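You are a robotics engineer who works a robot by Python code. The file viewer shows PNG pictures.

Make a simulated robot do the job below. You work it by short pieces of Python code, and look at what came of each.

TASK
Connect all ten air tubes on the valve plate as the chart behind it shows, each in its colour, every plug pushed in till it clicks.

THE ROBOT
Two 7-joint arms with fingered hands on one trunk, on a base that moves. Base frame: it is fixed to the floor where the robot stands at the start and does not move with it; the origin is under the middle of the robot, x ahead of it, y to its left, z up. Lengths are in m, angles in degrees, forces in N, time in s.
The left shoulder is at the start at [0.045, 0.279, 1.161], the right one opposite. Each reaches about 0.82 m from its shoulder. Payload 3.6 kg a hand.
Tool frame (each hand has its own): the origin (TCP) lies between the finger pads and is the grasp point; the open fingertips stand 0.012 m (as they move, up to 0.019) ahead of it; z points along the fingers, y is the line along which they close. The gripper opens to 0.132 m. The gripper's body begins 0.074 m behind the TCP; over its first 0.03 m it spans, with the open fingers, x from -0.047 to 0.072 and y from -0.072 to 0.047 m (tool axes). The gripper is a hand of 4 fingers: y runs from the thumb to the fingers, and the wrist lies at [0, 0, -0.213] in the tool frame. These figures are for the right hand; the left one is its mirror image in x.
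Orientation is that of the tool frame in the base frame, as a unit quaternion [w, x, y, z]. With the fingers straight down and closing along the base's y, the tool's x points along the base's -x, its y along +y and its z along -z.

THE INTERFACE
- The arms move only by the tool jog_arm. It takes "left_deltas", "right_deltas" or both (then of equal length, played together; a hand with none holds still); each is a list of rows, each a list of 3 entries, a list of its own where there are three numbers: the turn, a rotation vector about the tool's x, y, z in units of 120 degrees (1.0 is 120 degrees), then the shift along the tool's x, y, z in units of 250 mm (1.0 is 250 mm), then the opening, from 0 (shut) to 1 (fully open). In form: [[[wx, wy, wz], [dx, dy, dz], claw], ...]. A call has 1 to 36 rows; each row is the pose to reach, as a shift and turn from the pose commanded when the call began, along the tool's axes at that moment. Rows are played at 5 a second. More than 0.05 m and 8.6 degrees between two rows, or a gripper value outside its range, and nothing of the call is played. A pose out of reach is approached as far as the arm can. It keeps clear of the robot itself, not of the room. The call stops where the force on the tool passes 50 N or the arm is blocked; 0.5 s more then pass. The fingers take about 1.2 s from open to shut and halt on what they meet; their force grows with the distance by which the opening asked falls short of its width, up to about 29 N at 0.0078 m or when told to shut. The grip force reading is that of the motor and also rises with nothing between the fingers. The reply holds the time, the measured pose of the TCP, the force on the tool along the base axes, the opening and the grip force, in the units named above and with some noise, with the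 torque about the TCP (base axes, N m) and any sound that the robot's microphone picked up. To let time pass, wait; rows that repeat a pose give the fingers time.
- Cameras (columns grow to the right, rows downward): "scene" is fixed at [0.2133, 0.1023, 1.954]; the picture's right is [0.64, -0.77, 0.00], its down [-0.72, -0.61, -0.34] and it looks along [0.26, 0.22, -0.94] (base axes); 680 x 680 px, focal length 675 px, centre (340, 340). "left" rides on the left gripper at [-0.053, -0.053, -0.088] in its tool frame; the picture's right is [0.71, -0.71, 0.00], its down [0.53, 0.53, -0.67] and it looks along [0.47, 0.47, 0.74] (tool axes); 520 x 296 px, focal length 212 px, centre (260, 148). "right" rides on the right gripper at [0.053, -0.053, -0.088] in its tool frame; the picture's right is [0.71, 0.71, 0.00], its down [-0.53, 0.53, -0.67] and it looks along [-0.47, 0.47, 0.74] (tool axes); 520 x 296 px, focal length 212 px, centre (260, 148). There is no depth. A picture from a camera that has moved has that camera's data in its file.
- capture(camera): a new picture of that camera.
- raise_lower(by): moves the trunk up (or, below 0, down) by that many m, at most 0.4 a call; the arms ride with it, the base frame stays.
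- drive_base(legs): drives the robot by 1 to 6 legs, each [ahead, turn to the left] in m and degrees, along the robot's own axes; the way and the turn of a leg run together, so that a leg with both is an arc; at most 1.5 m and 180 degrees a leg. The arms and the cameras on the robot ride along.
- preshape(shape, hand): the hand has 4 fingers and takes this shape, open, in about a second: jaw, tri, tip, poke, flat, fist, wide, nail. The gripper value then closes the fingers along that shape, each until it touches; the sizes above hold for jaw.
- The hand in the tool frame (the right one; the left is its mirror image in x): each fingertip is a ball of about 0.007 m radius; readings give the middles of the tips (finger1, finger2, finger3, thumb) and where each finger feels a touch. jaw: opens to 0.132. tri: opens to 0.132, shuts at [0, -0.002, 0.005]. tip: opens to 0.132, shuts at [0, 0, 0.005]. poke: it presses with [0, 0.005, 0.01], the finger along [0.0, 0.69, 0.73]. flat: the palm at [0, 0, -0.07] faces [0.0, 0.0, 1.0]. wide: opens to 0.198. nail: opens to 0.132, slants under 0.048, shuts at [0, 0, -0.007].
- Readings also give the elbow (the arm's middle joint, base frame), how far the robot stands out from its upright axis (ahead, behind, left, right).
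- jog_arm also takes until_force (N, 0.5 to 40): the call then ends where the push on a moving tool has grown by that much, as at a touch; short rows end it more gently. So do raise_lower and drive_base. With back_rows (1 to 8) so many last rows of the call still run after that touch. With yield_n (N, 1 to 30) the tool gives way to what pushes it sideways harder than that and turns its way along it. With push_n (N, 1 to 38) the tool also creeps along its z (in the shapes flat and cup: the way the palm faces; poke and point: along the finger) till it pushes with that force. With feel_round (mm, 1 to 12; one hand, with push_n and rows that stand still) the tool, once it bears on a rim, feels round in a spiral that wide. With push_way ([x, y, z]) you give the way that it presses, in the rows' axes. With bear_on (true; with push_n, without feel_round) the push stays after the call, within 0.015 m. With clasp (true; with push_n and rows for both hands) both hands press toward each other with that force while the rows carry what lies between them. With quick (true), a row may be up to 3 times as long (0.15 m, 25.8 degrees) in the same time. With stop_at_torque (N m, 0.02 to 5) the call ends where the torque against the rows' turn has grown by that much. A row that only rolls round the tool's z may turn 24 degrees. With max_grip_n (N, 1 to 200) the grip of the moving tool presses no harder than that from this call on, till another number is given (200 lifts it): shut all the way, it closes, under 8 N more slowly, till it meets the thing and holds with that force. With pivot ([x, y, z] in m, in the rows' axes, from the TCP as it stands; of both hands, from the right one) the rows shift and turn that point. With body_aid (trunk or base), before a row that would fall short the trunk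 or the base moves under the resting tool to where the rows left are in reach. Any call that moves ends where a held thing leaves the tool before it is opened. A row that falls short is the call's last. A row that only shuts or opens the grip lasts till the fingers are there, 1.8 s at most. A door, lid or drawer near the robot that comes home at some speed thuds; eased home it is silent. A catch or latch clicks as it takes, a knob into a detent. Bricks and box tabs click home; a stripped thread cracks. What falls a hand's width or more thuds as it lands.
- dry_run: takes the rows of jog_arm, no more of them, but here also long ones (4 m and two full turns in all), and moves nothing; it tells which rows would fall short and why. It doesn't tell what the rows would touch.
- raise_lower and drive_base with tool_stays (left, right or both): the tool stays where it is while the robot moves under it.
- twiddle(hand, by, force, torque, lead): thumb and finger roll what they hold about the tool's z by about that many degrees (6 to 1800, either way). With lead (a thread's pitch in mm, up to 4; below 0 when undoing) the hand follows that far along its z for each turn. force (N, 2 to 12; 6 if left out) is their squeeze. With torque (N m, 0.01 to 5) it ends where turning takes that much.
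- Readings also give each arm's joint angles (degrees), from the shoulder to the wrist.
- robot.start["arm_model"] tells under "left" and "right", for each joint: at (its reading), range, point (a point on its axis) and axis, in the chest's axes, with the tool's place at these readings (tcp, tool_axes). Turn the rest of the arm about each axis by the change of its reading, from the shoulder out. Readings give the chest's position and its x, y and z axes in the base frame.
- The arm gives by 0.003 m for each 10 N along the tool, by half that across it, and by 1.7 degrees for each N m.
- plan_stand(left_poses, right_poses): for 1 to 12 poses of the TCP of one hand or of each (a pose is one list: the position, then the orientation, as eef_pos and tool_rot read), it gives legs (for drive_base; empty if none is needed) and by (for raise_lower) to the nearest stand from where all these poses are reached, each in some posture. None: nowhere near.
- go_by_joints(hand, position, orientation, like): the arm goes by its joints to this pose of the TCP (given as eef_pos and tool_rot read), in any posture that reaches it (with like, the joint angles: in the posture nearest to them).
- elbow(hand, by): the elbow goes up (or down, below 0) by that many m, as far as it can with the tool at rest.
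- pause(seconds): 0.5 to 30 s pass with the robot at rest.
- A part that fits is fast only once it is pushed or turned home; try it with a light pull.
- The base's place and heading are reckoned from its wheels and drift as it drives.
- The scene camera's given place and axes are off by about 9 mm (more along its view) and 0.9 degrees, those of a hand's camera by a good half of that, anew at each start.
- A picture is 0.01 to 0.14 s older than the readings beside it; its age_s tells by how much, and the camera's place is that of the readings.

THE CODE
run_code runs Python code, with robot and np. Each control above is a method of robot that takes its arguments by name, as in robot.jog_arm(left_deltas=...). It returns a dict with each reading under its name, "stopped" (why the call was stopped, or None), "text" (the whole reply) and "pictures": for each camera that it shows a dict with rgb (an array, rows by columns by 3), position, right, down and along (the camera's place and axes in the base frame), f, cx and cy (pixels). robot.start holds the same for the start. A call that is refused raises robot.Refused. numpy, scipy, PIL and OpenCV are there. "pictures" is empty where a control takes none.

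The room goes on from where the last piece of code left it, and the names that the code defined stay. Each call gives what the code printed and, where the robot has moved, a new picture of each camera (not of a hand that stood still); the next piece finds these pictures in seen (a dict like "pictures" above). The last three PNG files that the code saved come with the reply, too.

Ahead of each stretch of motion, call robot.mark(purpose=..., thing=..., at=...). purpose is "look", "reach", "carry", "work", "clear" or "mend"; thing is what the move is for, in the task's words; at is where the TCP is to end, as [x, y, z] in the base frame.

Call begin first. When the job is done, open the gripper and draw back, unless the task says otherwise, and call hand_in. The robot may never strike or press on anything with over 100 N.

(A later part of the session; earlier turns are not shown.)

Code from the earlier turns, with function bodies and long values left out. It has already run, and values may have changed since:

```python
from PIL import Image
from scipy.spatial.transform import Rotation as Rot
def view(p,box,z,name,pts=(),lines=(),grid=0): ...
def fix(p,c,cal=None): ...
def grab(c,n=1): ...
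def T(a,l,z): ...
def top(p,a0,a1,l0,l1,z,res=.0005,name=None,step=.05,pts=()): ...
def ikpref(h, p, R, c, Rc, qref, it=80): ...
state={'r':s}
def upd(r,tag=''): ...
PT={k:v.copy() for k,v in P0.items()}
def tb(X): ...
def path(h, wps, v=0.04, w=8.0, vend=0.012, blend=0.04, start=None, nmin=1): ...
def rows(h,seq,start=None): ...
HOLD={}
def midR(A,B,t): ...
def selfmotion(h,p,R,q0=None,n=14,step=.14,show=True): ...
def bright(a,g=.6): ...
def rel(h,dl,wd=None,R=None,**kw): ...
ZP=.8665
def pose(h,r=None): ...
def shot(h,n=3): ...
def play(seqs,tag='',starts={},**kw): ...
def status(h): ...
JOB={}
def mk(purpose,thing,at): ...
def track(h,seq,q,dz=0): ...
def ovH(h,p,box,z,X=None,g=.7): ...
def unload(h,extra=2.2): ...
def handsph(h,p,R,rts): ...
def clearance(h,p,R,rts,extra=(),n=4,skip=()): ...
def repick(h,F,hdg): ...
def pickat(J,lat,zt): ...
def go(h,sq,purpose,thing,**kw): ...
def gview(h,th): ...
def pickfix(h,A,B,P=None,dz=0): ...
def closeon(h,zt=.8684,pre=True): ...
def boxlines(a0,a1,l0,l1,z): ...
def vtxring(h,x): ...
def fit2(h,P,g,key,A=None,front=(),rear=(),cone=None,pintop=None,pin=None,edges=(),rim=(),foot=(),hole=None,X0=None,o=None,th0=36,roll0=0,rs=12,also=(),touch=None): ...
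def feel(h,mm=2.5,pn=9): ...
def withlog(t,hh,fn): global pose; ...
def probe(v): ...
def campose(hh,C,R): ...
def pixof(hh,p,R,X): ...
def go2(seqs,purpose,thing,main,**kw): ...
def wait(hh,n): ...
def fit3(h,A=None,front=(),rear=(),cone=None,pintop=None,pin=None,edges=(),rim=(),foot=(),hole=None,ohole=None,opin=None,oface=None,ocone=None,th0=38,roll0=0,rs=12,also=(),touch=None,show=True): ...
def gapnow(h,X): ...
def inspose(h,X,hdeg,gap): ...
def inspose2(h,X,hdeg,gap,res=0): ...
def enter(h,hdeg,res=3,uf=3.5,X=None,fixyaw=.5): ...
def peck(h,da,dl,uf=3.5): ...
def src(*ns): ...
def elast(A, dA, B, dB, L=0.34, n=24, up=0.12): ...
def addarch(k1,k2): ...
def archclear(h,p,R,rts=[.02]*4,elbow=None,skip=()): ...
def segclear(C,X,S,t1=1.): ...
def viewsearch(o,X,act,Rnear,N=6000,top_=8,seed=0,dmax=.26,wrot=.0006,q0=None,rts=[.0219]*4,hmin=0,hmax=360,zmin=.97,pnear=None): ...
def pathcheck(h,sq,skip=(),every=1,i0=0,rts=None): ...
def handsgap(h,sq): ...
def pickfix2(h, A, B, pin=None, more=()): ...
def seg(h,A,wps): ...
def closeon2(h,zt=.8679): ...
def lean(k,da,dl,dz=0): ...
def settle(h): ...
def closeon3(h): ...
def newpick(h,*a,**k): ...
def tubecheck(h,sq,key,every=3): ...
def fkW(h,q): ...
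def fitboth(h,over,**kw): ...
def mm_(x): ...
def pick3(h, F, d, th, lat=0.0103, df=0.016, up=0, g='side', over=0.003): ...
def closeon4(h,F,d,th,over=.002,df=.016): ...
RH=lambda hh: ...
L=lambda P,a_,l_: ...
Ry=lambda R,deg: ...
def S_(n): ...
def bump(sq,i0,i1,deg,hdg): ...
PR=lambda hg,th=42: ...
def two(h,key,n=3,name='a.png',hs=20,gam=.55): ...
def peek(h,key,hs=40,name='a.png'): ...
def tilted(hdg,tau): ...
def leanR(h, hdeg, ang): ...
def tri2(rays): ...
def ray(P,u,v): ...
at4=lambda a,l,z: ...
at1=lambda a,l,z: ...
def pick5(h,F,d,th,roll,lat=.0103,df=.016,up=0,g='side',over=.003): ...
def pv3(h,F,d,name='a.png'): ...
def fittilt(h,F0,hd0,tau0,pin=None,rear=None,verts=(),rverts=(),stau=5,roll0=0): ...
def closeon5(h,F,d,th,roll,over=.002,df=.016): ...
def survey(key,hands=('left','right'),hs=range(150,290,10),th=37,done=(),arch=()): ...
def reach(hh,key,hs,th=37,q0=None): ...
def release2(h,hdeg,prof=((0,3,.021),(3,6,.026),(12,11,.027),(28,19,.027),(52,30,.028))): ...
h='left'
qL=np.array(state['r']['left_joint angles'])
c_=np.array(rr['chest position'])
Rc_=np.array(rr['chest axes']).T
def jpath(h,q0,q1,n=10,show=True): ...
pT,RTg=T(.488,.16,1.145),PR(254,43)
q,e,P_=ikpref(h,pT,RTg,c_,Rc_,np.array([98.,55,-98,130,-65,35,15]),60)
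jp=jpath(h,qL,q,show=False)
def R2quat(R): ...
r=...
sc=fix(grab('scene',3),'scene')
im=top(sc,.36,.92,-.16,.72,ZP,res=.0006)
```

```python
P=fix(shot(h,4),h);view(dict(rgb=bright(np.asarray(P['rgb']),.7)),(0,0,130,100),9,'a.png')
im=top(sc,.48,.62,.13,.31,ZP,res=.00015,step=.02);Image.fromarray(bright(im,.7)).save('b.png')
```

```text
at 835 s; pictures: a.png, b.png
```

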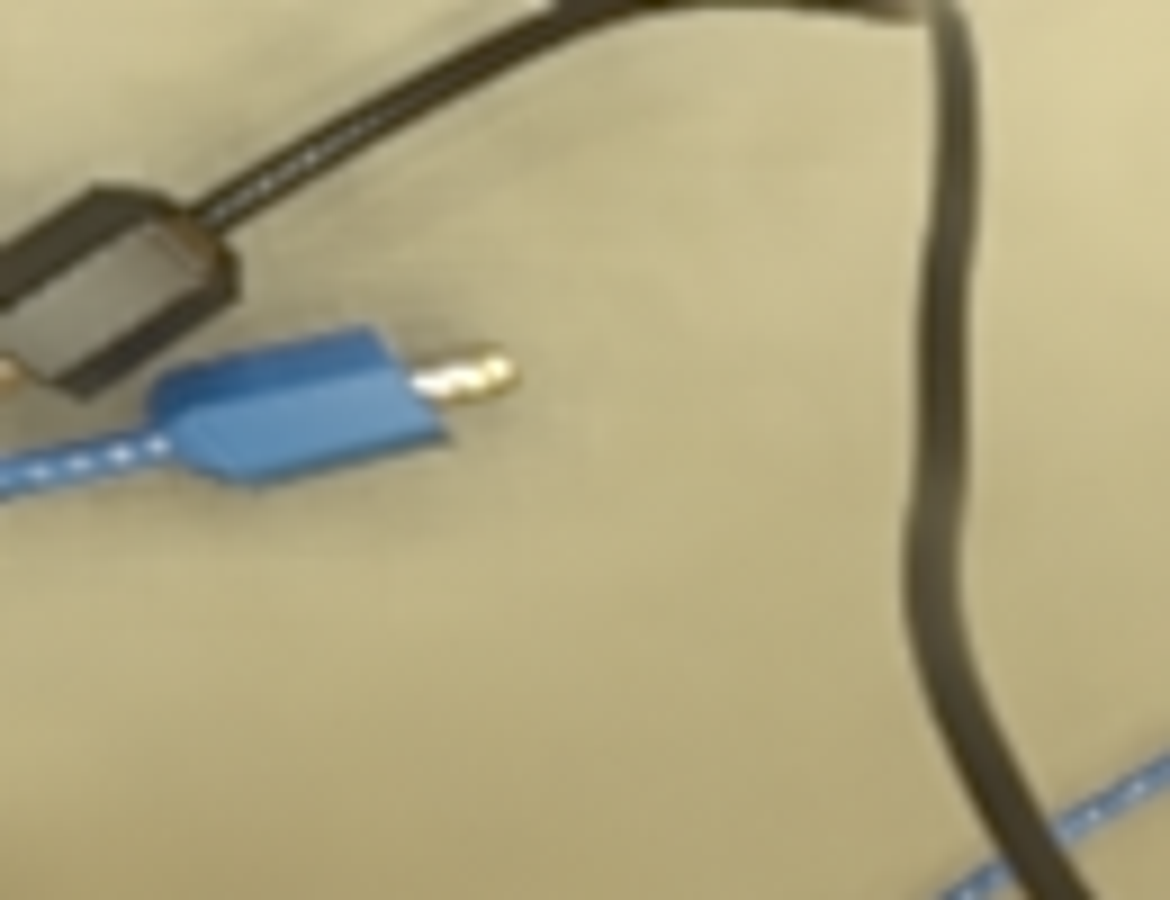

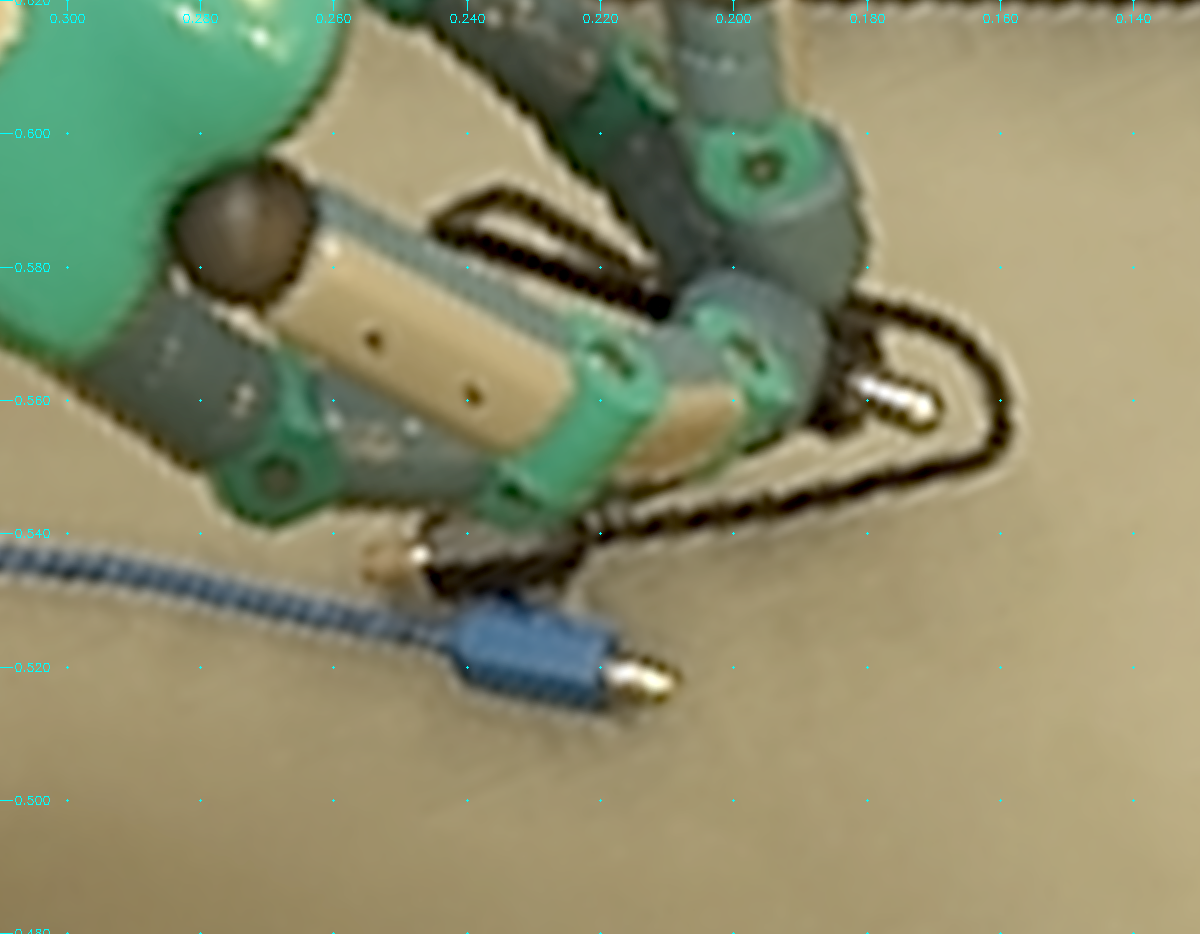

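```python
p0,R0=pose(h);qL=np.array(state['r']['left_joint angles'])
pB,RB=inspose2(h,PT['B4'],183,.008,3);R1=leanR(h,205,50)
wps=[(T(.555,.125,1.06),midR(R0,R1,.5),0),(T(.635,.125,.985),R1,0),(pB+T(-.02,-.003,.022),RB,0),(pB,RB,0)]
sq=path(h,wps,v=.035,blend=.05)
Q,E,EL,M=track(h,sq,qL)
for i,(p,R,w) in enumerate(sq): print(i,tb(p).round(3),tb(R@HOLD[h]['d']).round(2),Q[i].round(),M[i].min().round(),EL[i].round(3))
pathcheck(h,sq,skip=('B4',));handsgap(h,sq);print(robot.dry_run(left_deltas=rows(h,sq))['text'].split('\n')[0][:200])
```

```text
0 [0.496 0.156 1.136] [-0.31 -0.95  0.03] [103.  62. -97. 131. -57.  34.   5.] 13.0 [0.478 0.549 1.405]
1 [0.506 0.151 1.123] [-0.35 -0.93 -0.09] [105.  58. -98. 129. -65.  37.  10.] 15.0 [0.491 0.526 1.411]
2 [0.516 0.145 1.11 ] [-0.39 -0.9  -0.21] [107.  53. -99. 127. -72.  41.  14.] 17.0 [0.503 0.5   1.415]
3 [0.527 0.14  1.097] [-0.41 -0.85 -0.33] [108.  47. -99. 125. -78.  45.  17.] 19.0 [0.514 0.474 1.417]
4 [0.537 0.135 1.084] [-0.42 -0.79 -0.45] [109.  42. -99. 122. -83.  49.  20.] 22.0 [0.523 0.446 1.416]
5 [0.547 0.129 1.07 ] [-0.41 -0.72 -0.56] [ 109.   37. -100.  120.  -89.   54.   21.] 24.0 [0.531 0.417 1.412]
6 [0.558 0.125 1.058] [-0.4  -0.64 -0.66] [ 109.   31. -100.  117.  -93.   60.   22.] 27.0 [0.536 0.391 1.405]
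7 [0.57  0.125 1.046] [-0.37 -0.55 -0.75] [ 108.   27. -101.  115.  -98.   65.   22.] 29.0 [0.54  0.368 1.395]
8 [0.582 0.125 1.034] [-0.33 -0.46 -0.83] [ 107.   23. -102.  112. -102.   71.   21.] 32.0 [0.543 0.348 1.382]
9 [0.595 0.125 1.023] [-0.28 -0.36 -0.89] [ 106.   18. -103.  110. -107.   76.   20.] 34.0 [0.545 0.328 1.366]
10 [0.607 0.125 1.011] [-0.22 -0.25 -0.94] [ 103.   14. -104.  106. -112.   82.   18.] 33.0 [0.545 0.311 1.347]
11 [0.62  0.125 0.999] [-0.15 -0.15 -0.98] [ 101.   10. -106.  103. -118.   87.   15.] 28.0 [0.545 0.296 1.325]
12 [0.633 0.125 0.988] [-0.07 -0.05 -1.  ] [  98.    7. -108.  100. -124.   92.   12.] 23.0 [0.543 0.286 1.301]
13 [0.654 0.131 0.977] [-0.05 -0.02 -1.  ] [  96.   10. -111.  100. -132.   88.    7.] 27.0 [0.547 0.302 1.295]
14 [0.675 0.137 0.969] [-0.05 -0.01 -1.  ] [  95.   13. -113.  102. -139.   82.    2.] 25.0 [0.552 0.324 1.295]
15 [0.693 0.142 0.96 ] [-0.05 -0.   -1.  ] [  93.   16. -115.  101. -145.   76.   -2.] 19.0 [0.554 0.342 1.291]
16 [0.707 0.145 0.948] [-0.05 -0.   -1.  ] [  92.   17. -116.   98. -147.   72.   -3.] 17.0 [0.554 0.348 1.282]
17 [0.715 0.146 0.939] [-0.05 -0.   -1.  ] [  91.   16. -116.   96. -148.   71.   -4.] 16.0 [0.554 0.347 1.276]
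left 18 rows; err 0.0000 margin 13 elbow l 0.29..0.55 [(6, 'B3-BLOW', 'f2.1.5', 17), (17.8, 'B3', 'f2.0.0', 17), (22.1, 'A4', 'f3.1.0', 17), (23.4, 'A3', 'f3.1.8', 17), (43, 'A2-GO', 'f3.2.0', 17), (49, 'B2-GI', 'f2.1.5', 17)]
other hand 0.064
every row is in reach
at 837 s; pictures: scene
```

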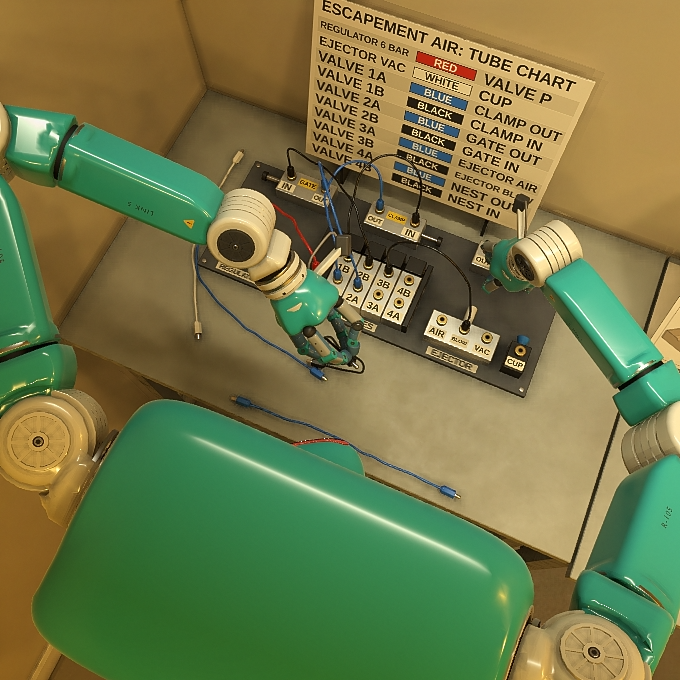

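```python
R1=leanR(h,200,50)
wps=[(T(.555,.095,1.065),midR(R0,R1,.5),0),(T(.63,.11,.985),R1,0),(pB+T(-.02,-.005,.022),RB,0),(pB,RB,0)]
sq=path(h,wps,v=.032,blend=.05);pathcheck(h,sq[:-3],skip=('B4',));g_=handsgap(h,sq)
r=go(h,sq,'carry',JOB[h]['thing'],max_grip_n=9) if g_>.03 else None
if r:two(h,'B4',hs=26)
```

```text
left 15 rows; err 0.0000 margin 13 elbow l 0.28..0.55 [(38, 'B3-BLOW', 'f1.2.0', 14), (51.4, 'A4', 'f3.0.2', 14), (56.9, 'valve', 'f4.0.8', 14), (59.9, 'ejector', 'f4.1.2', 14), (72, 'A2-GO', 'f2.1.0', 14), (88, 'B2-GI', 'f2.1.0', 14)]
other hand 0.064
rows 18 err 0.0 margins [ 59.  29.  30.  13.  17.  27. 151.] elbow l 0.278 0.546
t844.5 left tcp [0.7128 0.1481 0.9374] F [ 0.7  0.4 -0.2] w 0.0165 g 9.2 q [  97   12 -124   95 -144   66    4] elb [0.55 0.32 1.3 ] left extent 0.446
   tips [[-11.9, -0.6, 4.0], [0.3, 14.0, 3.9], [4.4, 0.3, 0.0], [0.6, -7.3, 2.2]] z [940.8 942.4 935.2 931.7] touch [[-10, 4, 9], [-3, 12, 7], None, None]
at 847 s; pictures: scene, left, a.png
```

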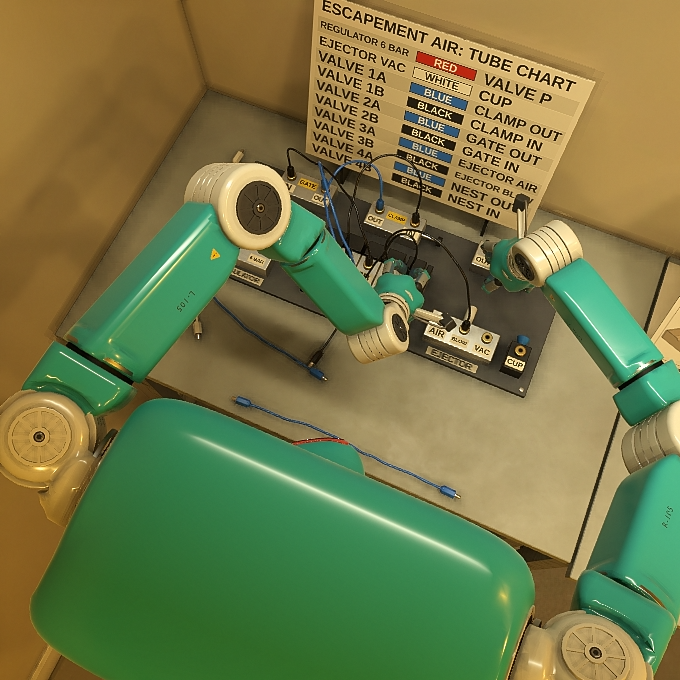

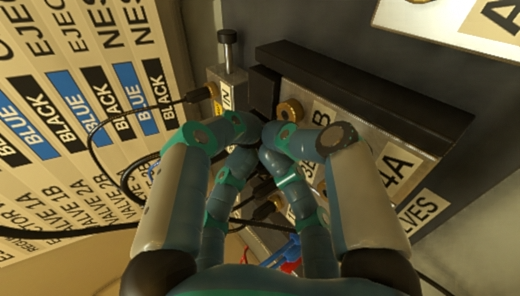

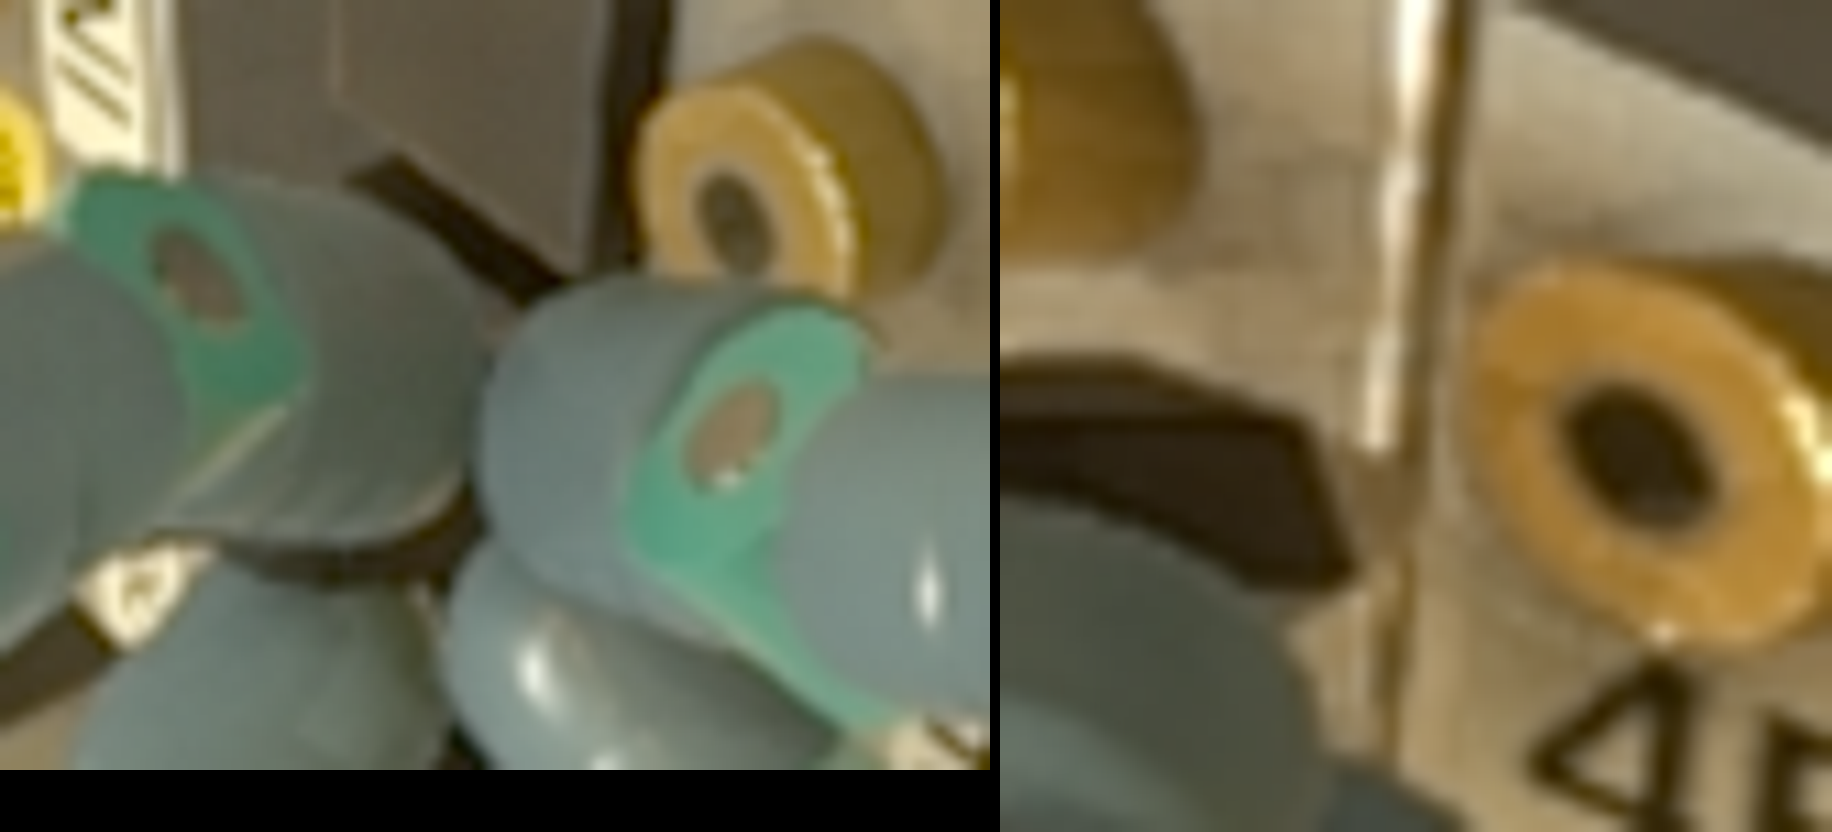

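```python
o=fitboth(h,[(130,358),(310,422),(357,580)],A=(345,590),edges=[(60,(425,565)),(60,(470,545))],rim=[(638,180),(665,100),(740,85),(810,140),(855,240)],foot=[(820,38),(900,85),(945,190),(930,260)],hole=(737,222),ohole=(640,458),opin=(372,495),th0=35)
```

```text
theta 35.2 u 3.9 z 16.7 w 1.0 (tips 0.6) roll 9.6 yaw 5.3 | pinch 17.8 behind the face, 3.0 over the axis socket [-1.6 -1.5  2.6] rms 0.72 max 1.5
pin tip - hole (mm) [-3.1  5.   4. ] tilt 7.7 top leans [ 0.09 -0.1 ]
theta 35.8 u 3.6 z 17.9 w 1.4 (tips 0.6) roll -1.6 yaw 4.6 | pinch 18.4 behind the face, 4.0 over the axis socket [-0.6 -0.7  1.5] rms 0.91 max 2.5
pin tip - hole (mm) [-2.8  4.6  4.5] tilt 6.7 top leans [ 0.08 -0.09]
at 847 s; pictures: a.png
```

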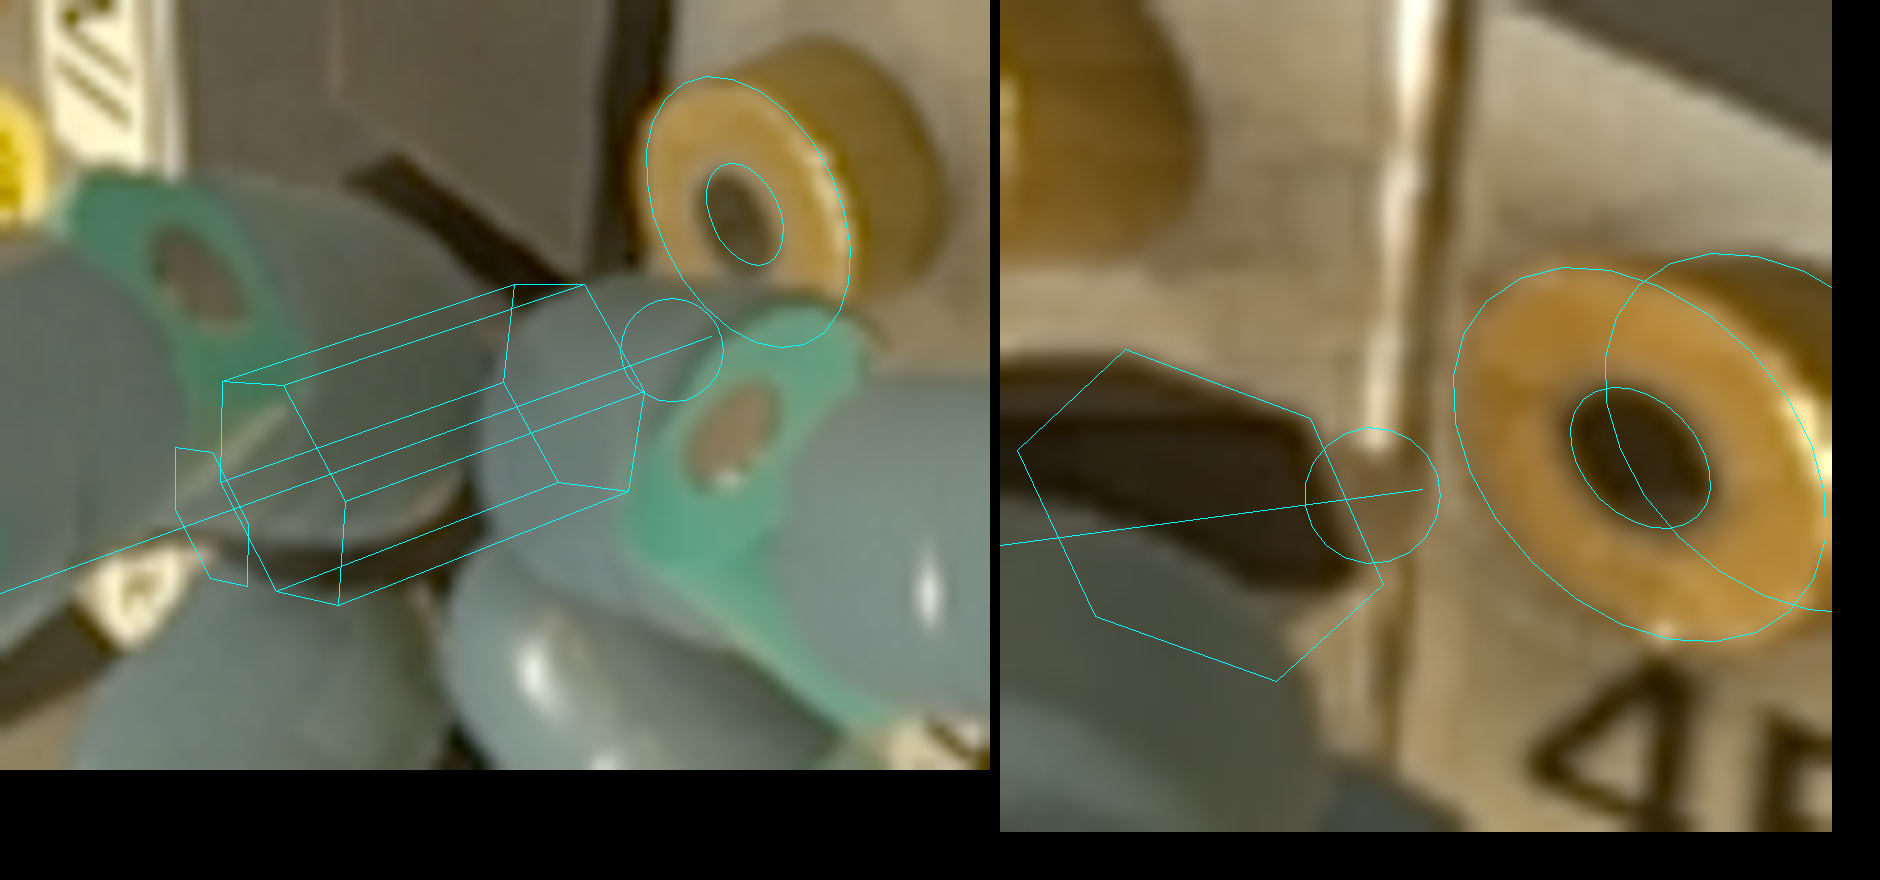

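```python
r=enter(h,183,res=5);peek(h,'B4',26)
p0,R0=pose(h);print(clearance(h,p0-[0,0,.008],R0,[.012,.013,.002,.006],skip=('B4',)))
```

```text
>> stopped in row 6 (left hand): the force on the tool changed by as much as was asked; the commanded pose now lies on the row's line, as far along as the tool got
t848.7 left tcp [0.7168 0.1433 0.9342] F [ 0.6 -1.2  1. ] w 0.0165 g 9.0 q [  95   12 -123   93 -143   67    5] elb [0.55 0.32 1.3 ] left extent 0.446
   tips [[-11.9, -0.6, 4.0], [0.3, 14.0, 3.9], [4.4, 0.3, 0.0], [0.6, -7.3, 2.2]] z [938.  938.6 931.9 928.7] touch [[-10, 4, 8], [-3, 12, 8], None, None]
pin tip - hole (mm) [ 0.9 -0.7  1.2] tilt 5.2 top leans [ 0.09 -0.03]
[('A4', 9.4, 'f3.1.5'), ('B3', 11.7, 'f2.0.8'), ('valve', 14.2, 'f4.1.0'), ('A3', 14.4, 'f3.2.0')]
at 850 s; pictures: scene, left, a.png
```

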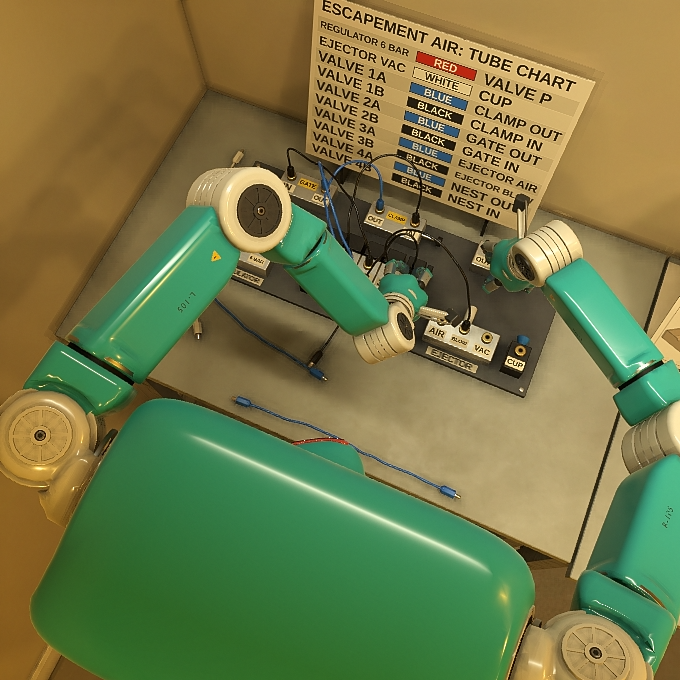

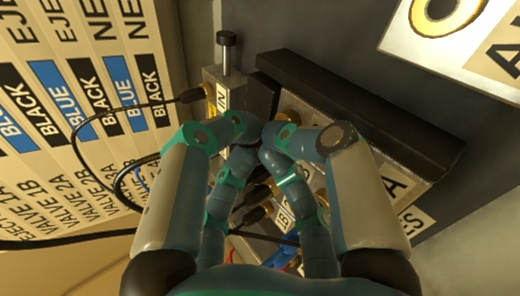

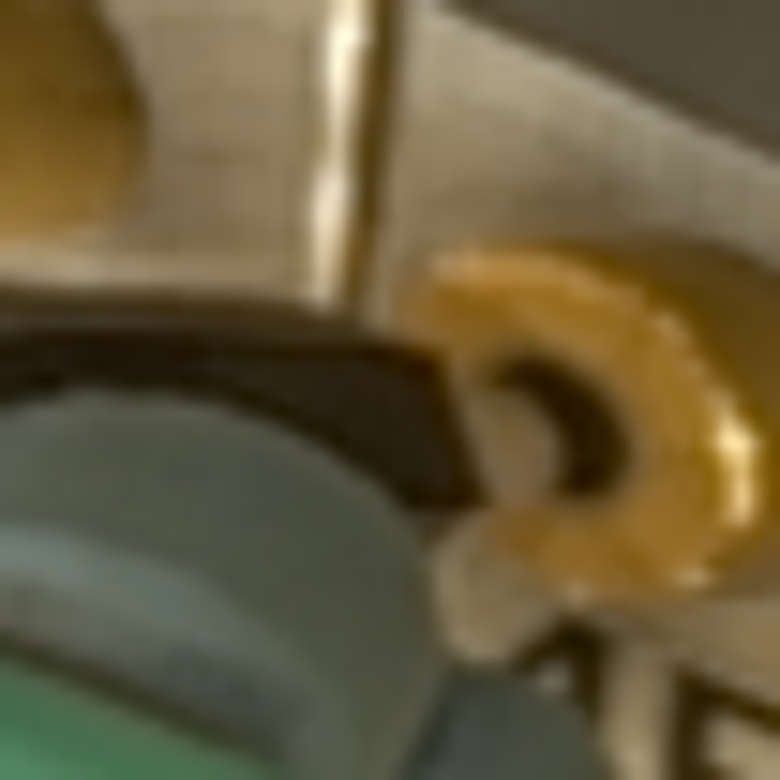

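```python
p0,R0=pose(h);r=play({h:[(p0-[0,0,z/1000],R0,0) for z in(1.5,3,4.5,6,7.5,9,10.5)]},until_force=4);status(h);gapnow(h,JOB[h]['X']);peek(h,'B4',26)
```

```text
>> stopped in row 4 (left hand): the force on the tool changed by as much as was asked; the commanded pose now lies on the row's line, as far along as the tool got
t853.1 left tcp [0.7172 0.1436 0.9332] F [-0.1 -0.5  0.3] w 0.0165 g 9.1 q [  95   12 -123   93 -143   67    5] elb [0.55 0.32 1.3 ] left extent 0.446
   tips [[-11.9, -0.6, 4.0], [0.3, 14.0, 3.9], [4.4, 0.3, 0.0], [0.6, -7.3, 2.2]] z [937.  937.6 930.9 927.7] touch [[-10, 4, 10], [-4, 12, 7], None, None]
pin tip - hole (mm) [ 1.2 -0.4  0.2] tilt 5.3 top leans [ 0.09 -0.03]
at 854 s; pictures: scene, a.png
```

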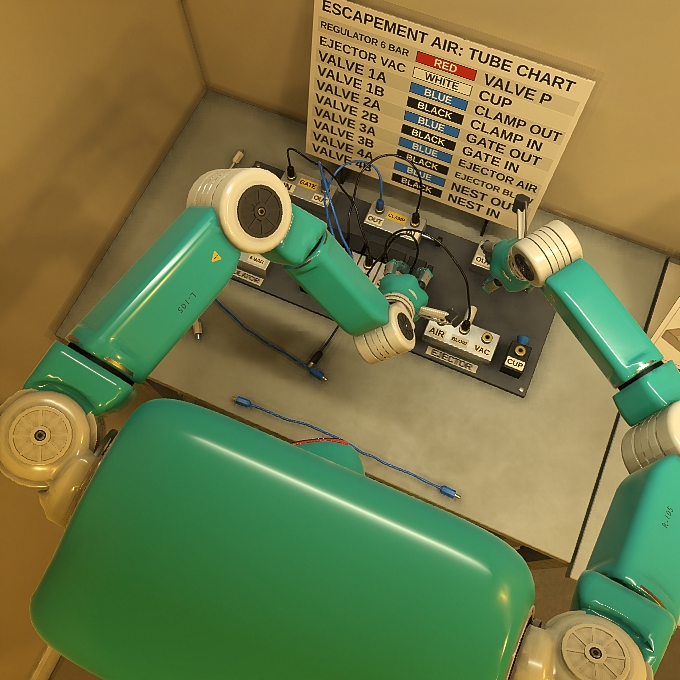

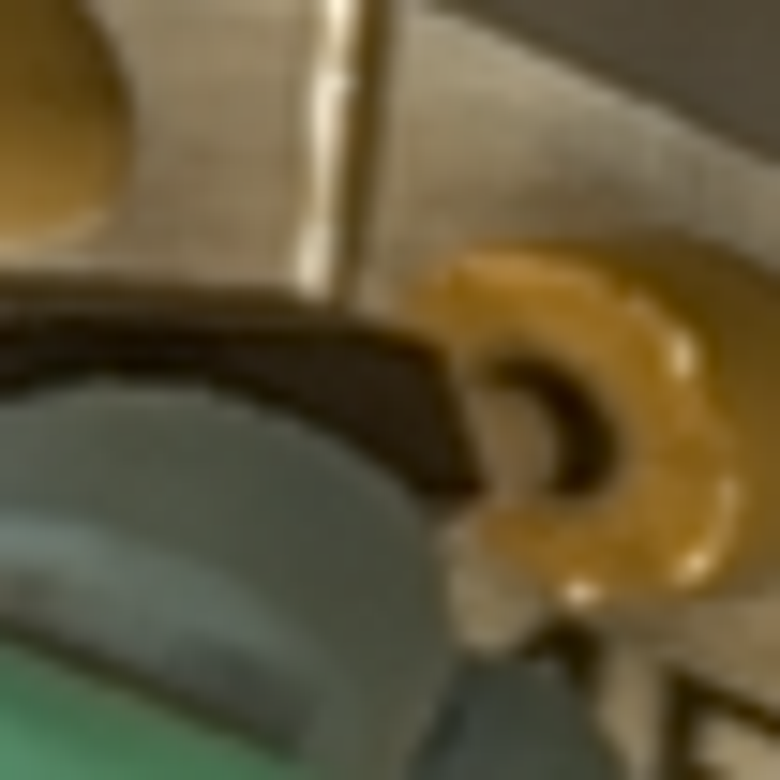

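```python
two(h,'B4',n=4,hs=26,gam=.5);print(JOB[h]['X']-PT['B4'],tb(PT['B4']),tb(PT['BLOW']))
```

```text
[-0.0004 -0.0009  0.0015] [0.7269 0.147  0.9061] [0.6804 0.0292 0.9061]
at 858 s; pictures: a.png
```

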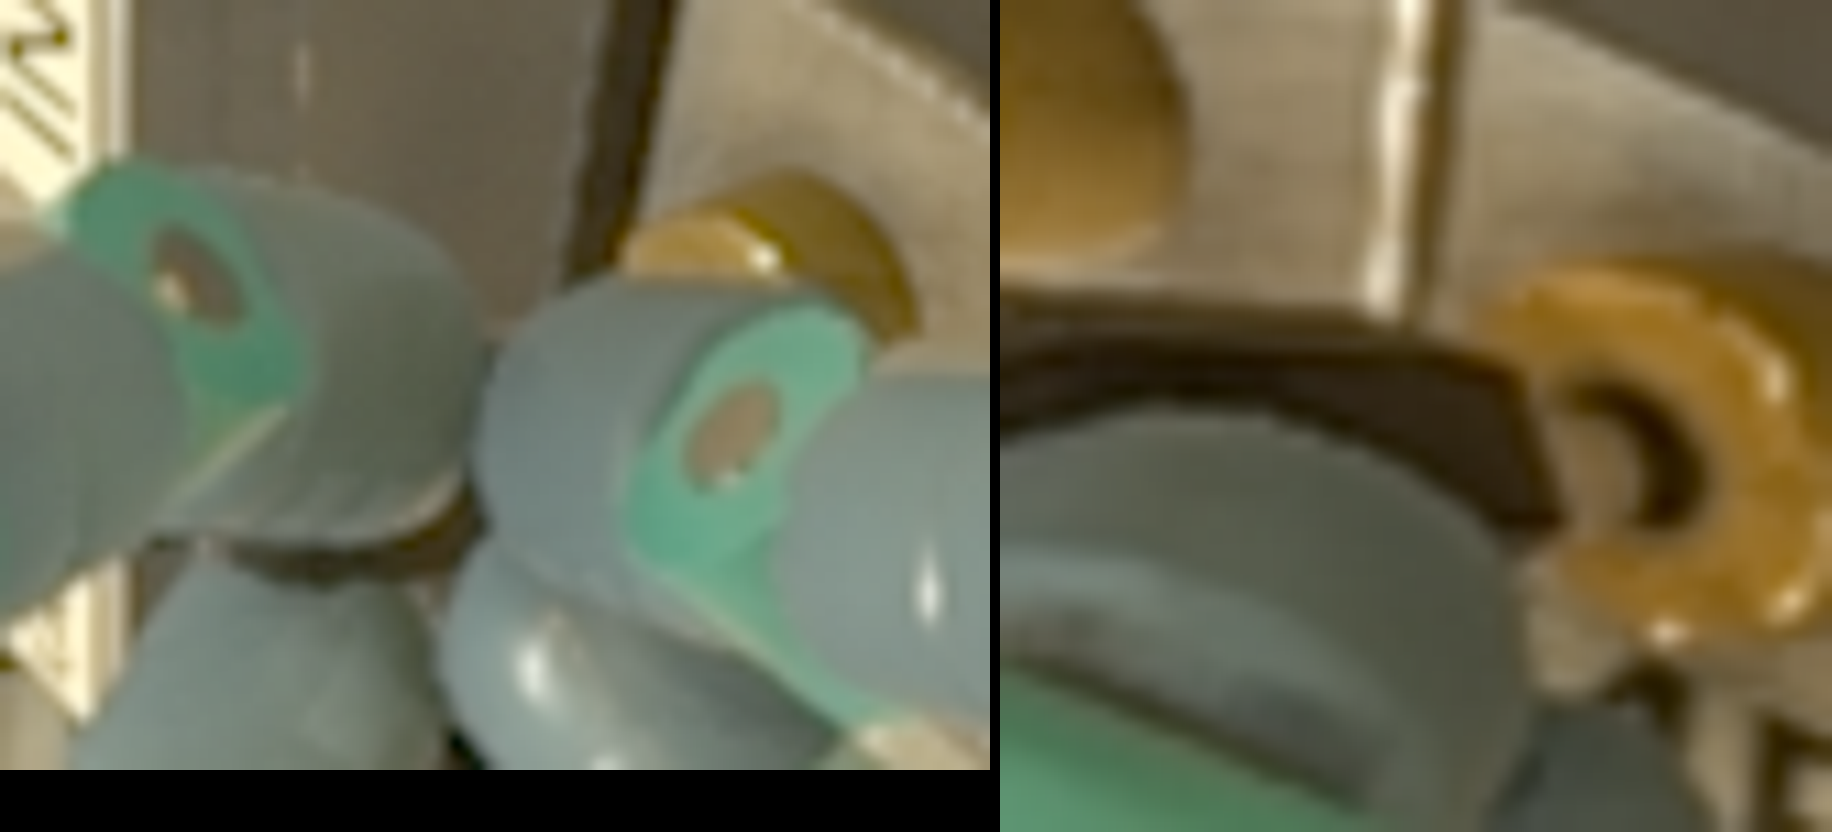

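```python
Hold0=dict(HOLD[h]);X0=JOB[h]['X'].copy()
o=fitboth(h,[(345,305),(520,365),(565,525)],A=(345,590),edges=[(60,(425,565)),(60,(470,545))],rim=[(620,265),(645,225),(700,210),(765,245)],foot=[(780,172),(860,215),(912,310)],ohole=(628,457),opin=(578,468),th0=35)
p0,R0=pose(h);print(clearance(h,p0,R0,[.012,.014,.004,.007],n=8),archclear(h,p0,R0,[.012,.014,.004,.007],np.array(state['r']['left_elbow']))[:3]);handsgap(h,[(p0,R0,0)])
print(state['r']['text'])
```

```text
theta 37.5 u 3.4 z 17.5 w 1.1 (tips 0.6) roll 6.1 yaw 5.4 | pinch 18.0 behind the face, 3.3 over the axis socket [ 0.1 -0.1  1.5] rms 0.51 max 1.3
pin tip - hole (mm) [ 0.5 -1.1  0.6] tilt 4.3 top leans [ 0.06 -0.05]
theta 33.6 u 4.1 z 18.2 w 2.0 (tips 0.6) roll -1.1 yaw 4.9 | pinch 18.8 behind the face, 4.7 over the axis socket [ 0.  -0.4  1.6] rms 0.83 max 1.9
pin tip - hole (mm) [ 0.1 -0.1 -0.5] tilt 7.5 top leans [ 0.13 -0.03]
[('B4', 14.1, 'f4.0.0'), ('B3', 15.2, 'f2.0.5'), ('A4', 15.3, 'f3.1.2'), ('A3', 19.6, 'f3.1.8'), ('valve', 20.8, 'f4.1.0'), ('coil', 25.4, 'f4.0.0'), ('ejector', 32.0, 'f4.2.0'), ('AIR', 34.6, 'f4.2.0')] [('B3-BLOW', 7, 'f2.1.5'), ('A2-GO', 47, 'f3.2.0'), ('B2-GI', 48, 'f2.1.8')]
other hand 0.055
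time_s: 853.1
left_eef_pos: [0.6419, 0.3491, 0.934]
left_tool_rot: [0.355, 0.159, 0.895, 0.22]
left_wrist_force: [0.0, -0.5, 0.3]
left_torque: [-0.02, -0.01, 0.0]
left_width: 0.0165
left_gripper_force: 9.1
left_shape: jaw
left_fingertips: [[-0.0119, -0.0006, 0.004], [0.0003, 0.014, 0.0039], [0.0044, 0.0003, 0.0], [0.0006, -0.0073, 0.0022]]
left_touch: [[-0.0104, 0.0039, 0.0098], [-0.0036, 0.0115, 0.0074], -, -]
left_joint angles: [95.2, 11.6, -122.6, 92.8, -142.7, 66.6, 5.2]
left_elbow: [0.4316, 0.466, 1.2974]
right_eef_pos: [0.7417, 0.2372, 0.9599]
right_tool_rot: [-0.14, 0.983, -0.027, 0.113]
right_wrist_force: [-0.5, 0.7, 0.5]
right_torque: [-0.05, 0.0, -0.01]
right_width: 0.0283
right_gripper_force: 0.1
right_shape: jaw
right_fingertips: [[0.0221, 0.0006, 0.0059], [-0.0001, 0.0211, 0.0055], [-0.0222, -0.0002, 0.0057], [0.0001, -0.0212, 0.0048]]
right_joint angles: [62.2, 27.0, -59.1, 74.2, -122.0, 71.0, -14.6]
right_elbow: [0.5708, -0.0851, 1.1705]
left joints allow a turn about the tool's z of: [50.0, -200.0]
trunk travel left (down, up): [-0.555, 0.12]
robot x, y, heading: [0.1653, 0.1512, 17.2]
stands out: [0.637, 0.257, 0.349, 0.42]
chest position: [0.1661, 0.1522, 1.2777]
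chest axes: [[0.9551, 0.2962, -0.0046], [-0.2963, 0.9551, 0.0001], [0.0044, 0.0012, 1.0]]
stopped in row 4 (left hand): the force on the tool changed by as much as was asked; the commanded pose now lies on the row's line, as far along as the tool got
at 858 s; pictures: a.png
```

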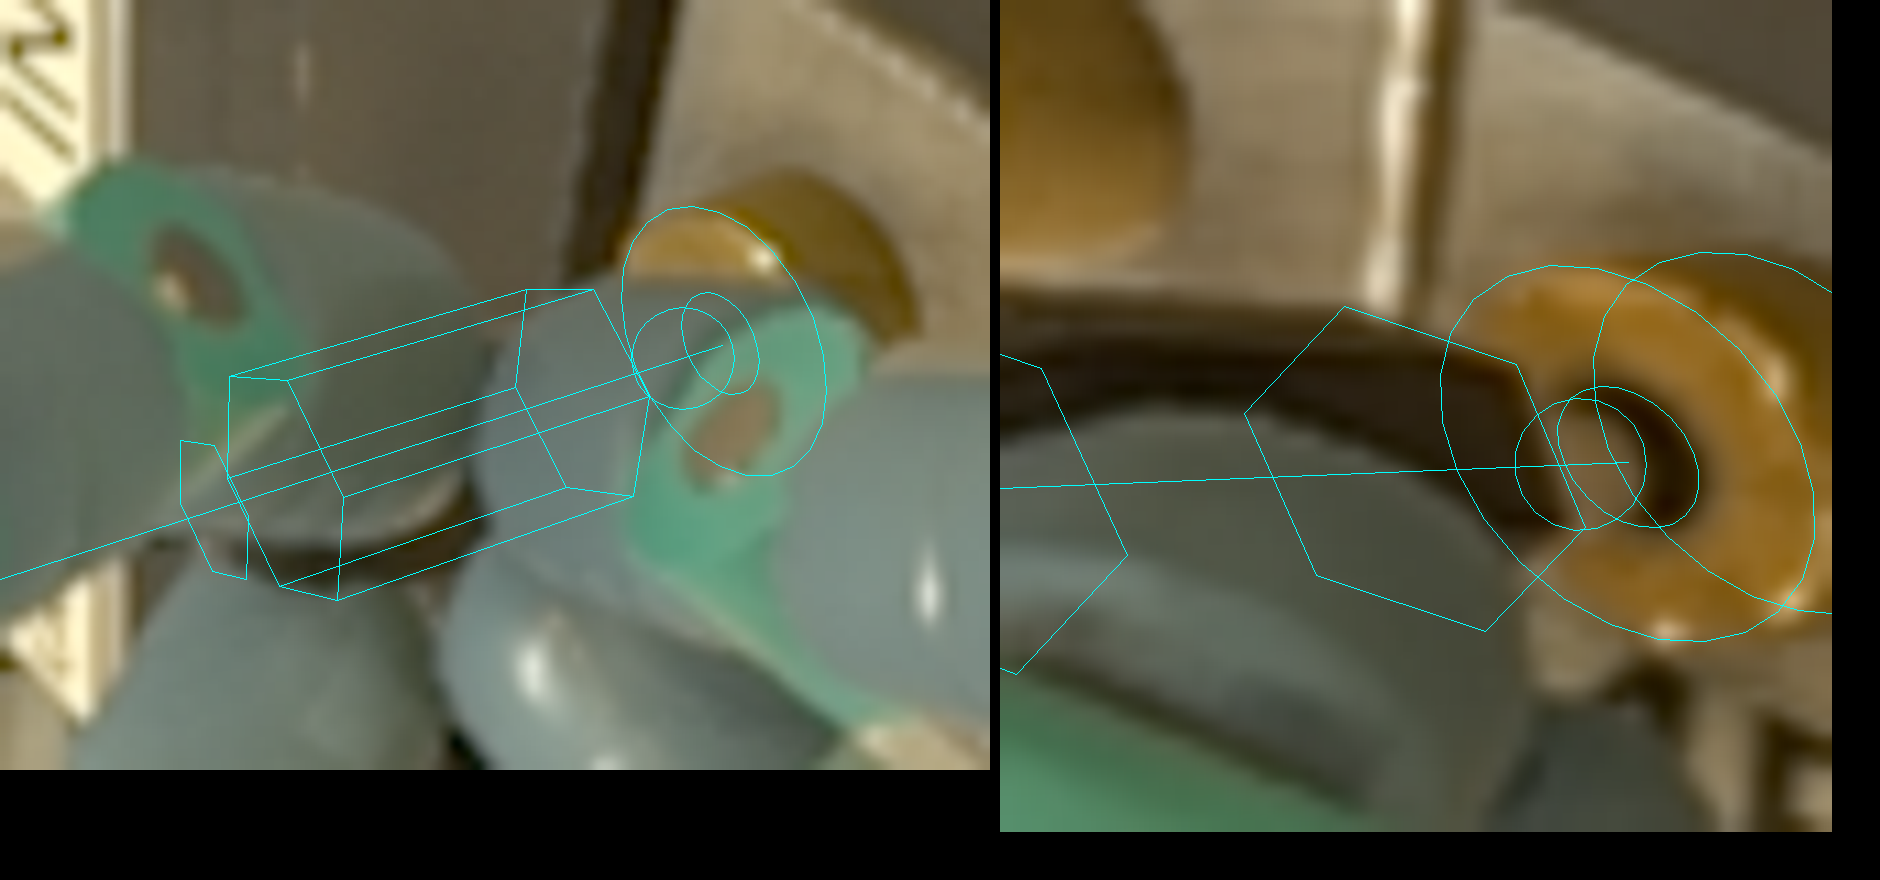

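```python
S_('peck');HOLD[h]=Hold0
p0,R0=pose(h);r=play({h:[(p0-[0,0,z/1000],R0,0) for z in(1.5,3,3.5,3.5,3.5,3.5)]});status(h);gapnow(h,X0);print(r['left_torque'],[k for k in r if 'mean' in k]);peek(h,'B4',26)
```

```text
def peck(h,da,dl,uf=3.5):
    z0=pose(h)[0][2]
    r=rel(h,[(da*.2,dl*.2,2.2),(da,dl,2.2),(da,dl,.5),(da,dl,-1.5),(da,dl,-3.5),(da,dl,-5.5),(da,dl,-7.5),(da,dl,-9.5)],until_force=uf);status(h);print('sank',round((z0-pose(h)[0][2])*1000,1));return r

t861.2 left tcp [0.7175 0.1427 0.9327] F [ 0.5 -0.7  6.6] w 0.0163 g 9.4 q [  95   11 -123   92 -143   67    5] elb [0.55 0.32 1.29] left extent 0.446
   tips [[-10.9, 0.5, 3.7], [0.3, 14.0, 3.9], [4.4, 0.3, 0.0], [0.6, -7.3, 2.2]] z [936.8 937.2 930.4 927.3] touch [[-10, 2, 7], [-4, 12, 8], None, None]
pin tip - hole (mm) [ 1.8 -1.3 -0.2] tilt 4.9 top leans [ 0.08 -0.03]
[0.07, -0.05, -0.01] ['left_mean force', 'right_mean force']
at 862 s; pictures: scene, a.png
```

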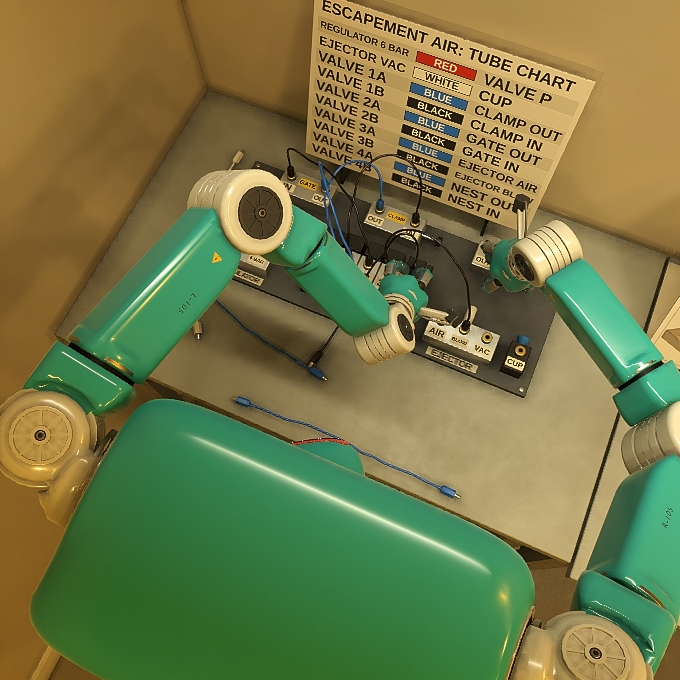

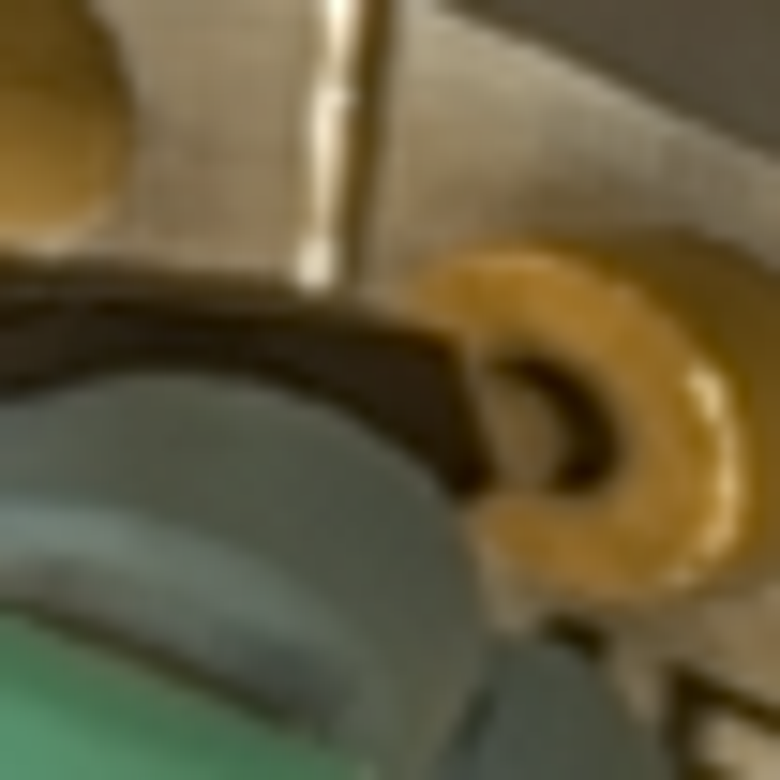

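```python
da,dl=.9,-1.1
r=rel(h,[(0,0,3.5),(da*.5,dl*.5,5.5),(da,dl,5.5),(da,dl,3.5),(da,dl,1.5),(da,dl,-.5),(da,dl,-2.5),(da,dl,-4.5),(da,dl,-6.5)][:3]);status(h)
r=rel(h,[(0,0,-z) for z in(2,4,6,8,10,12)],until_force=3.5);status(h);gapnow(h,X0);peek(h,'B4',26)
```

```text
t865.6 left tcp [0.7186 0.1421 0.9343] F [-0.9  0.6 -0.5] w 0.0165 g 9.2 q [  95   12 -122   93 -142   66    5] elb [0.55 0.32 1.3 ] left extent 0.446
   tips [[-9.7, -0.6, 2.6], [0.3, 14.0, 3.9], [4.4, 0.3, 0.0], [0.6, -7.3, 2.2]] z [937.7 938.6 931.9 928.8] touch [[-9, 3, 8], [-2, 13, 7], None, None]
  >> stopped in row 5 (left hand): the force on the tool changed by as much as was asked; the commanded pose now lies on the row's line, as far along as the tool got
t867.4 left tcp [0.7179 0.1415 0.9306] F [ 0.2  0.4 -0.3] w 0.0165 g 9.2 q [  95   11 -122   92 -143   66    5] elb [0.55 0.32 1.29] left extent 0.446
   tips [[-9.7, -0.6, 2.6], [0.3, 14.0, 3.9], [4.4, 0.3, 0.0], [0.6, -7.3, 2.2]] z [934.1 935.  928.3 925.1] touch [[-9, 3, 8], [-2, 12, 9], None, None]
pin tip - hole (mm) [ 1.9 -2.5 -2.4] tilt 5.3 top leans [ 0.09 -0.03]
at 869 s; pictures: scene, a.png
```

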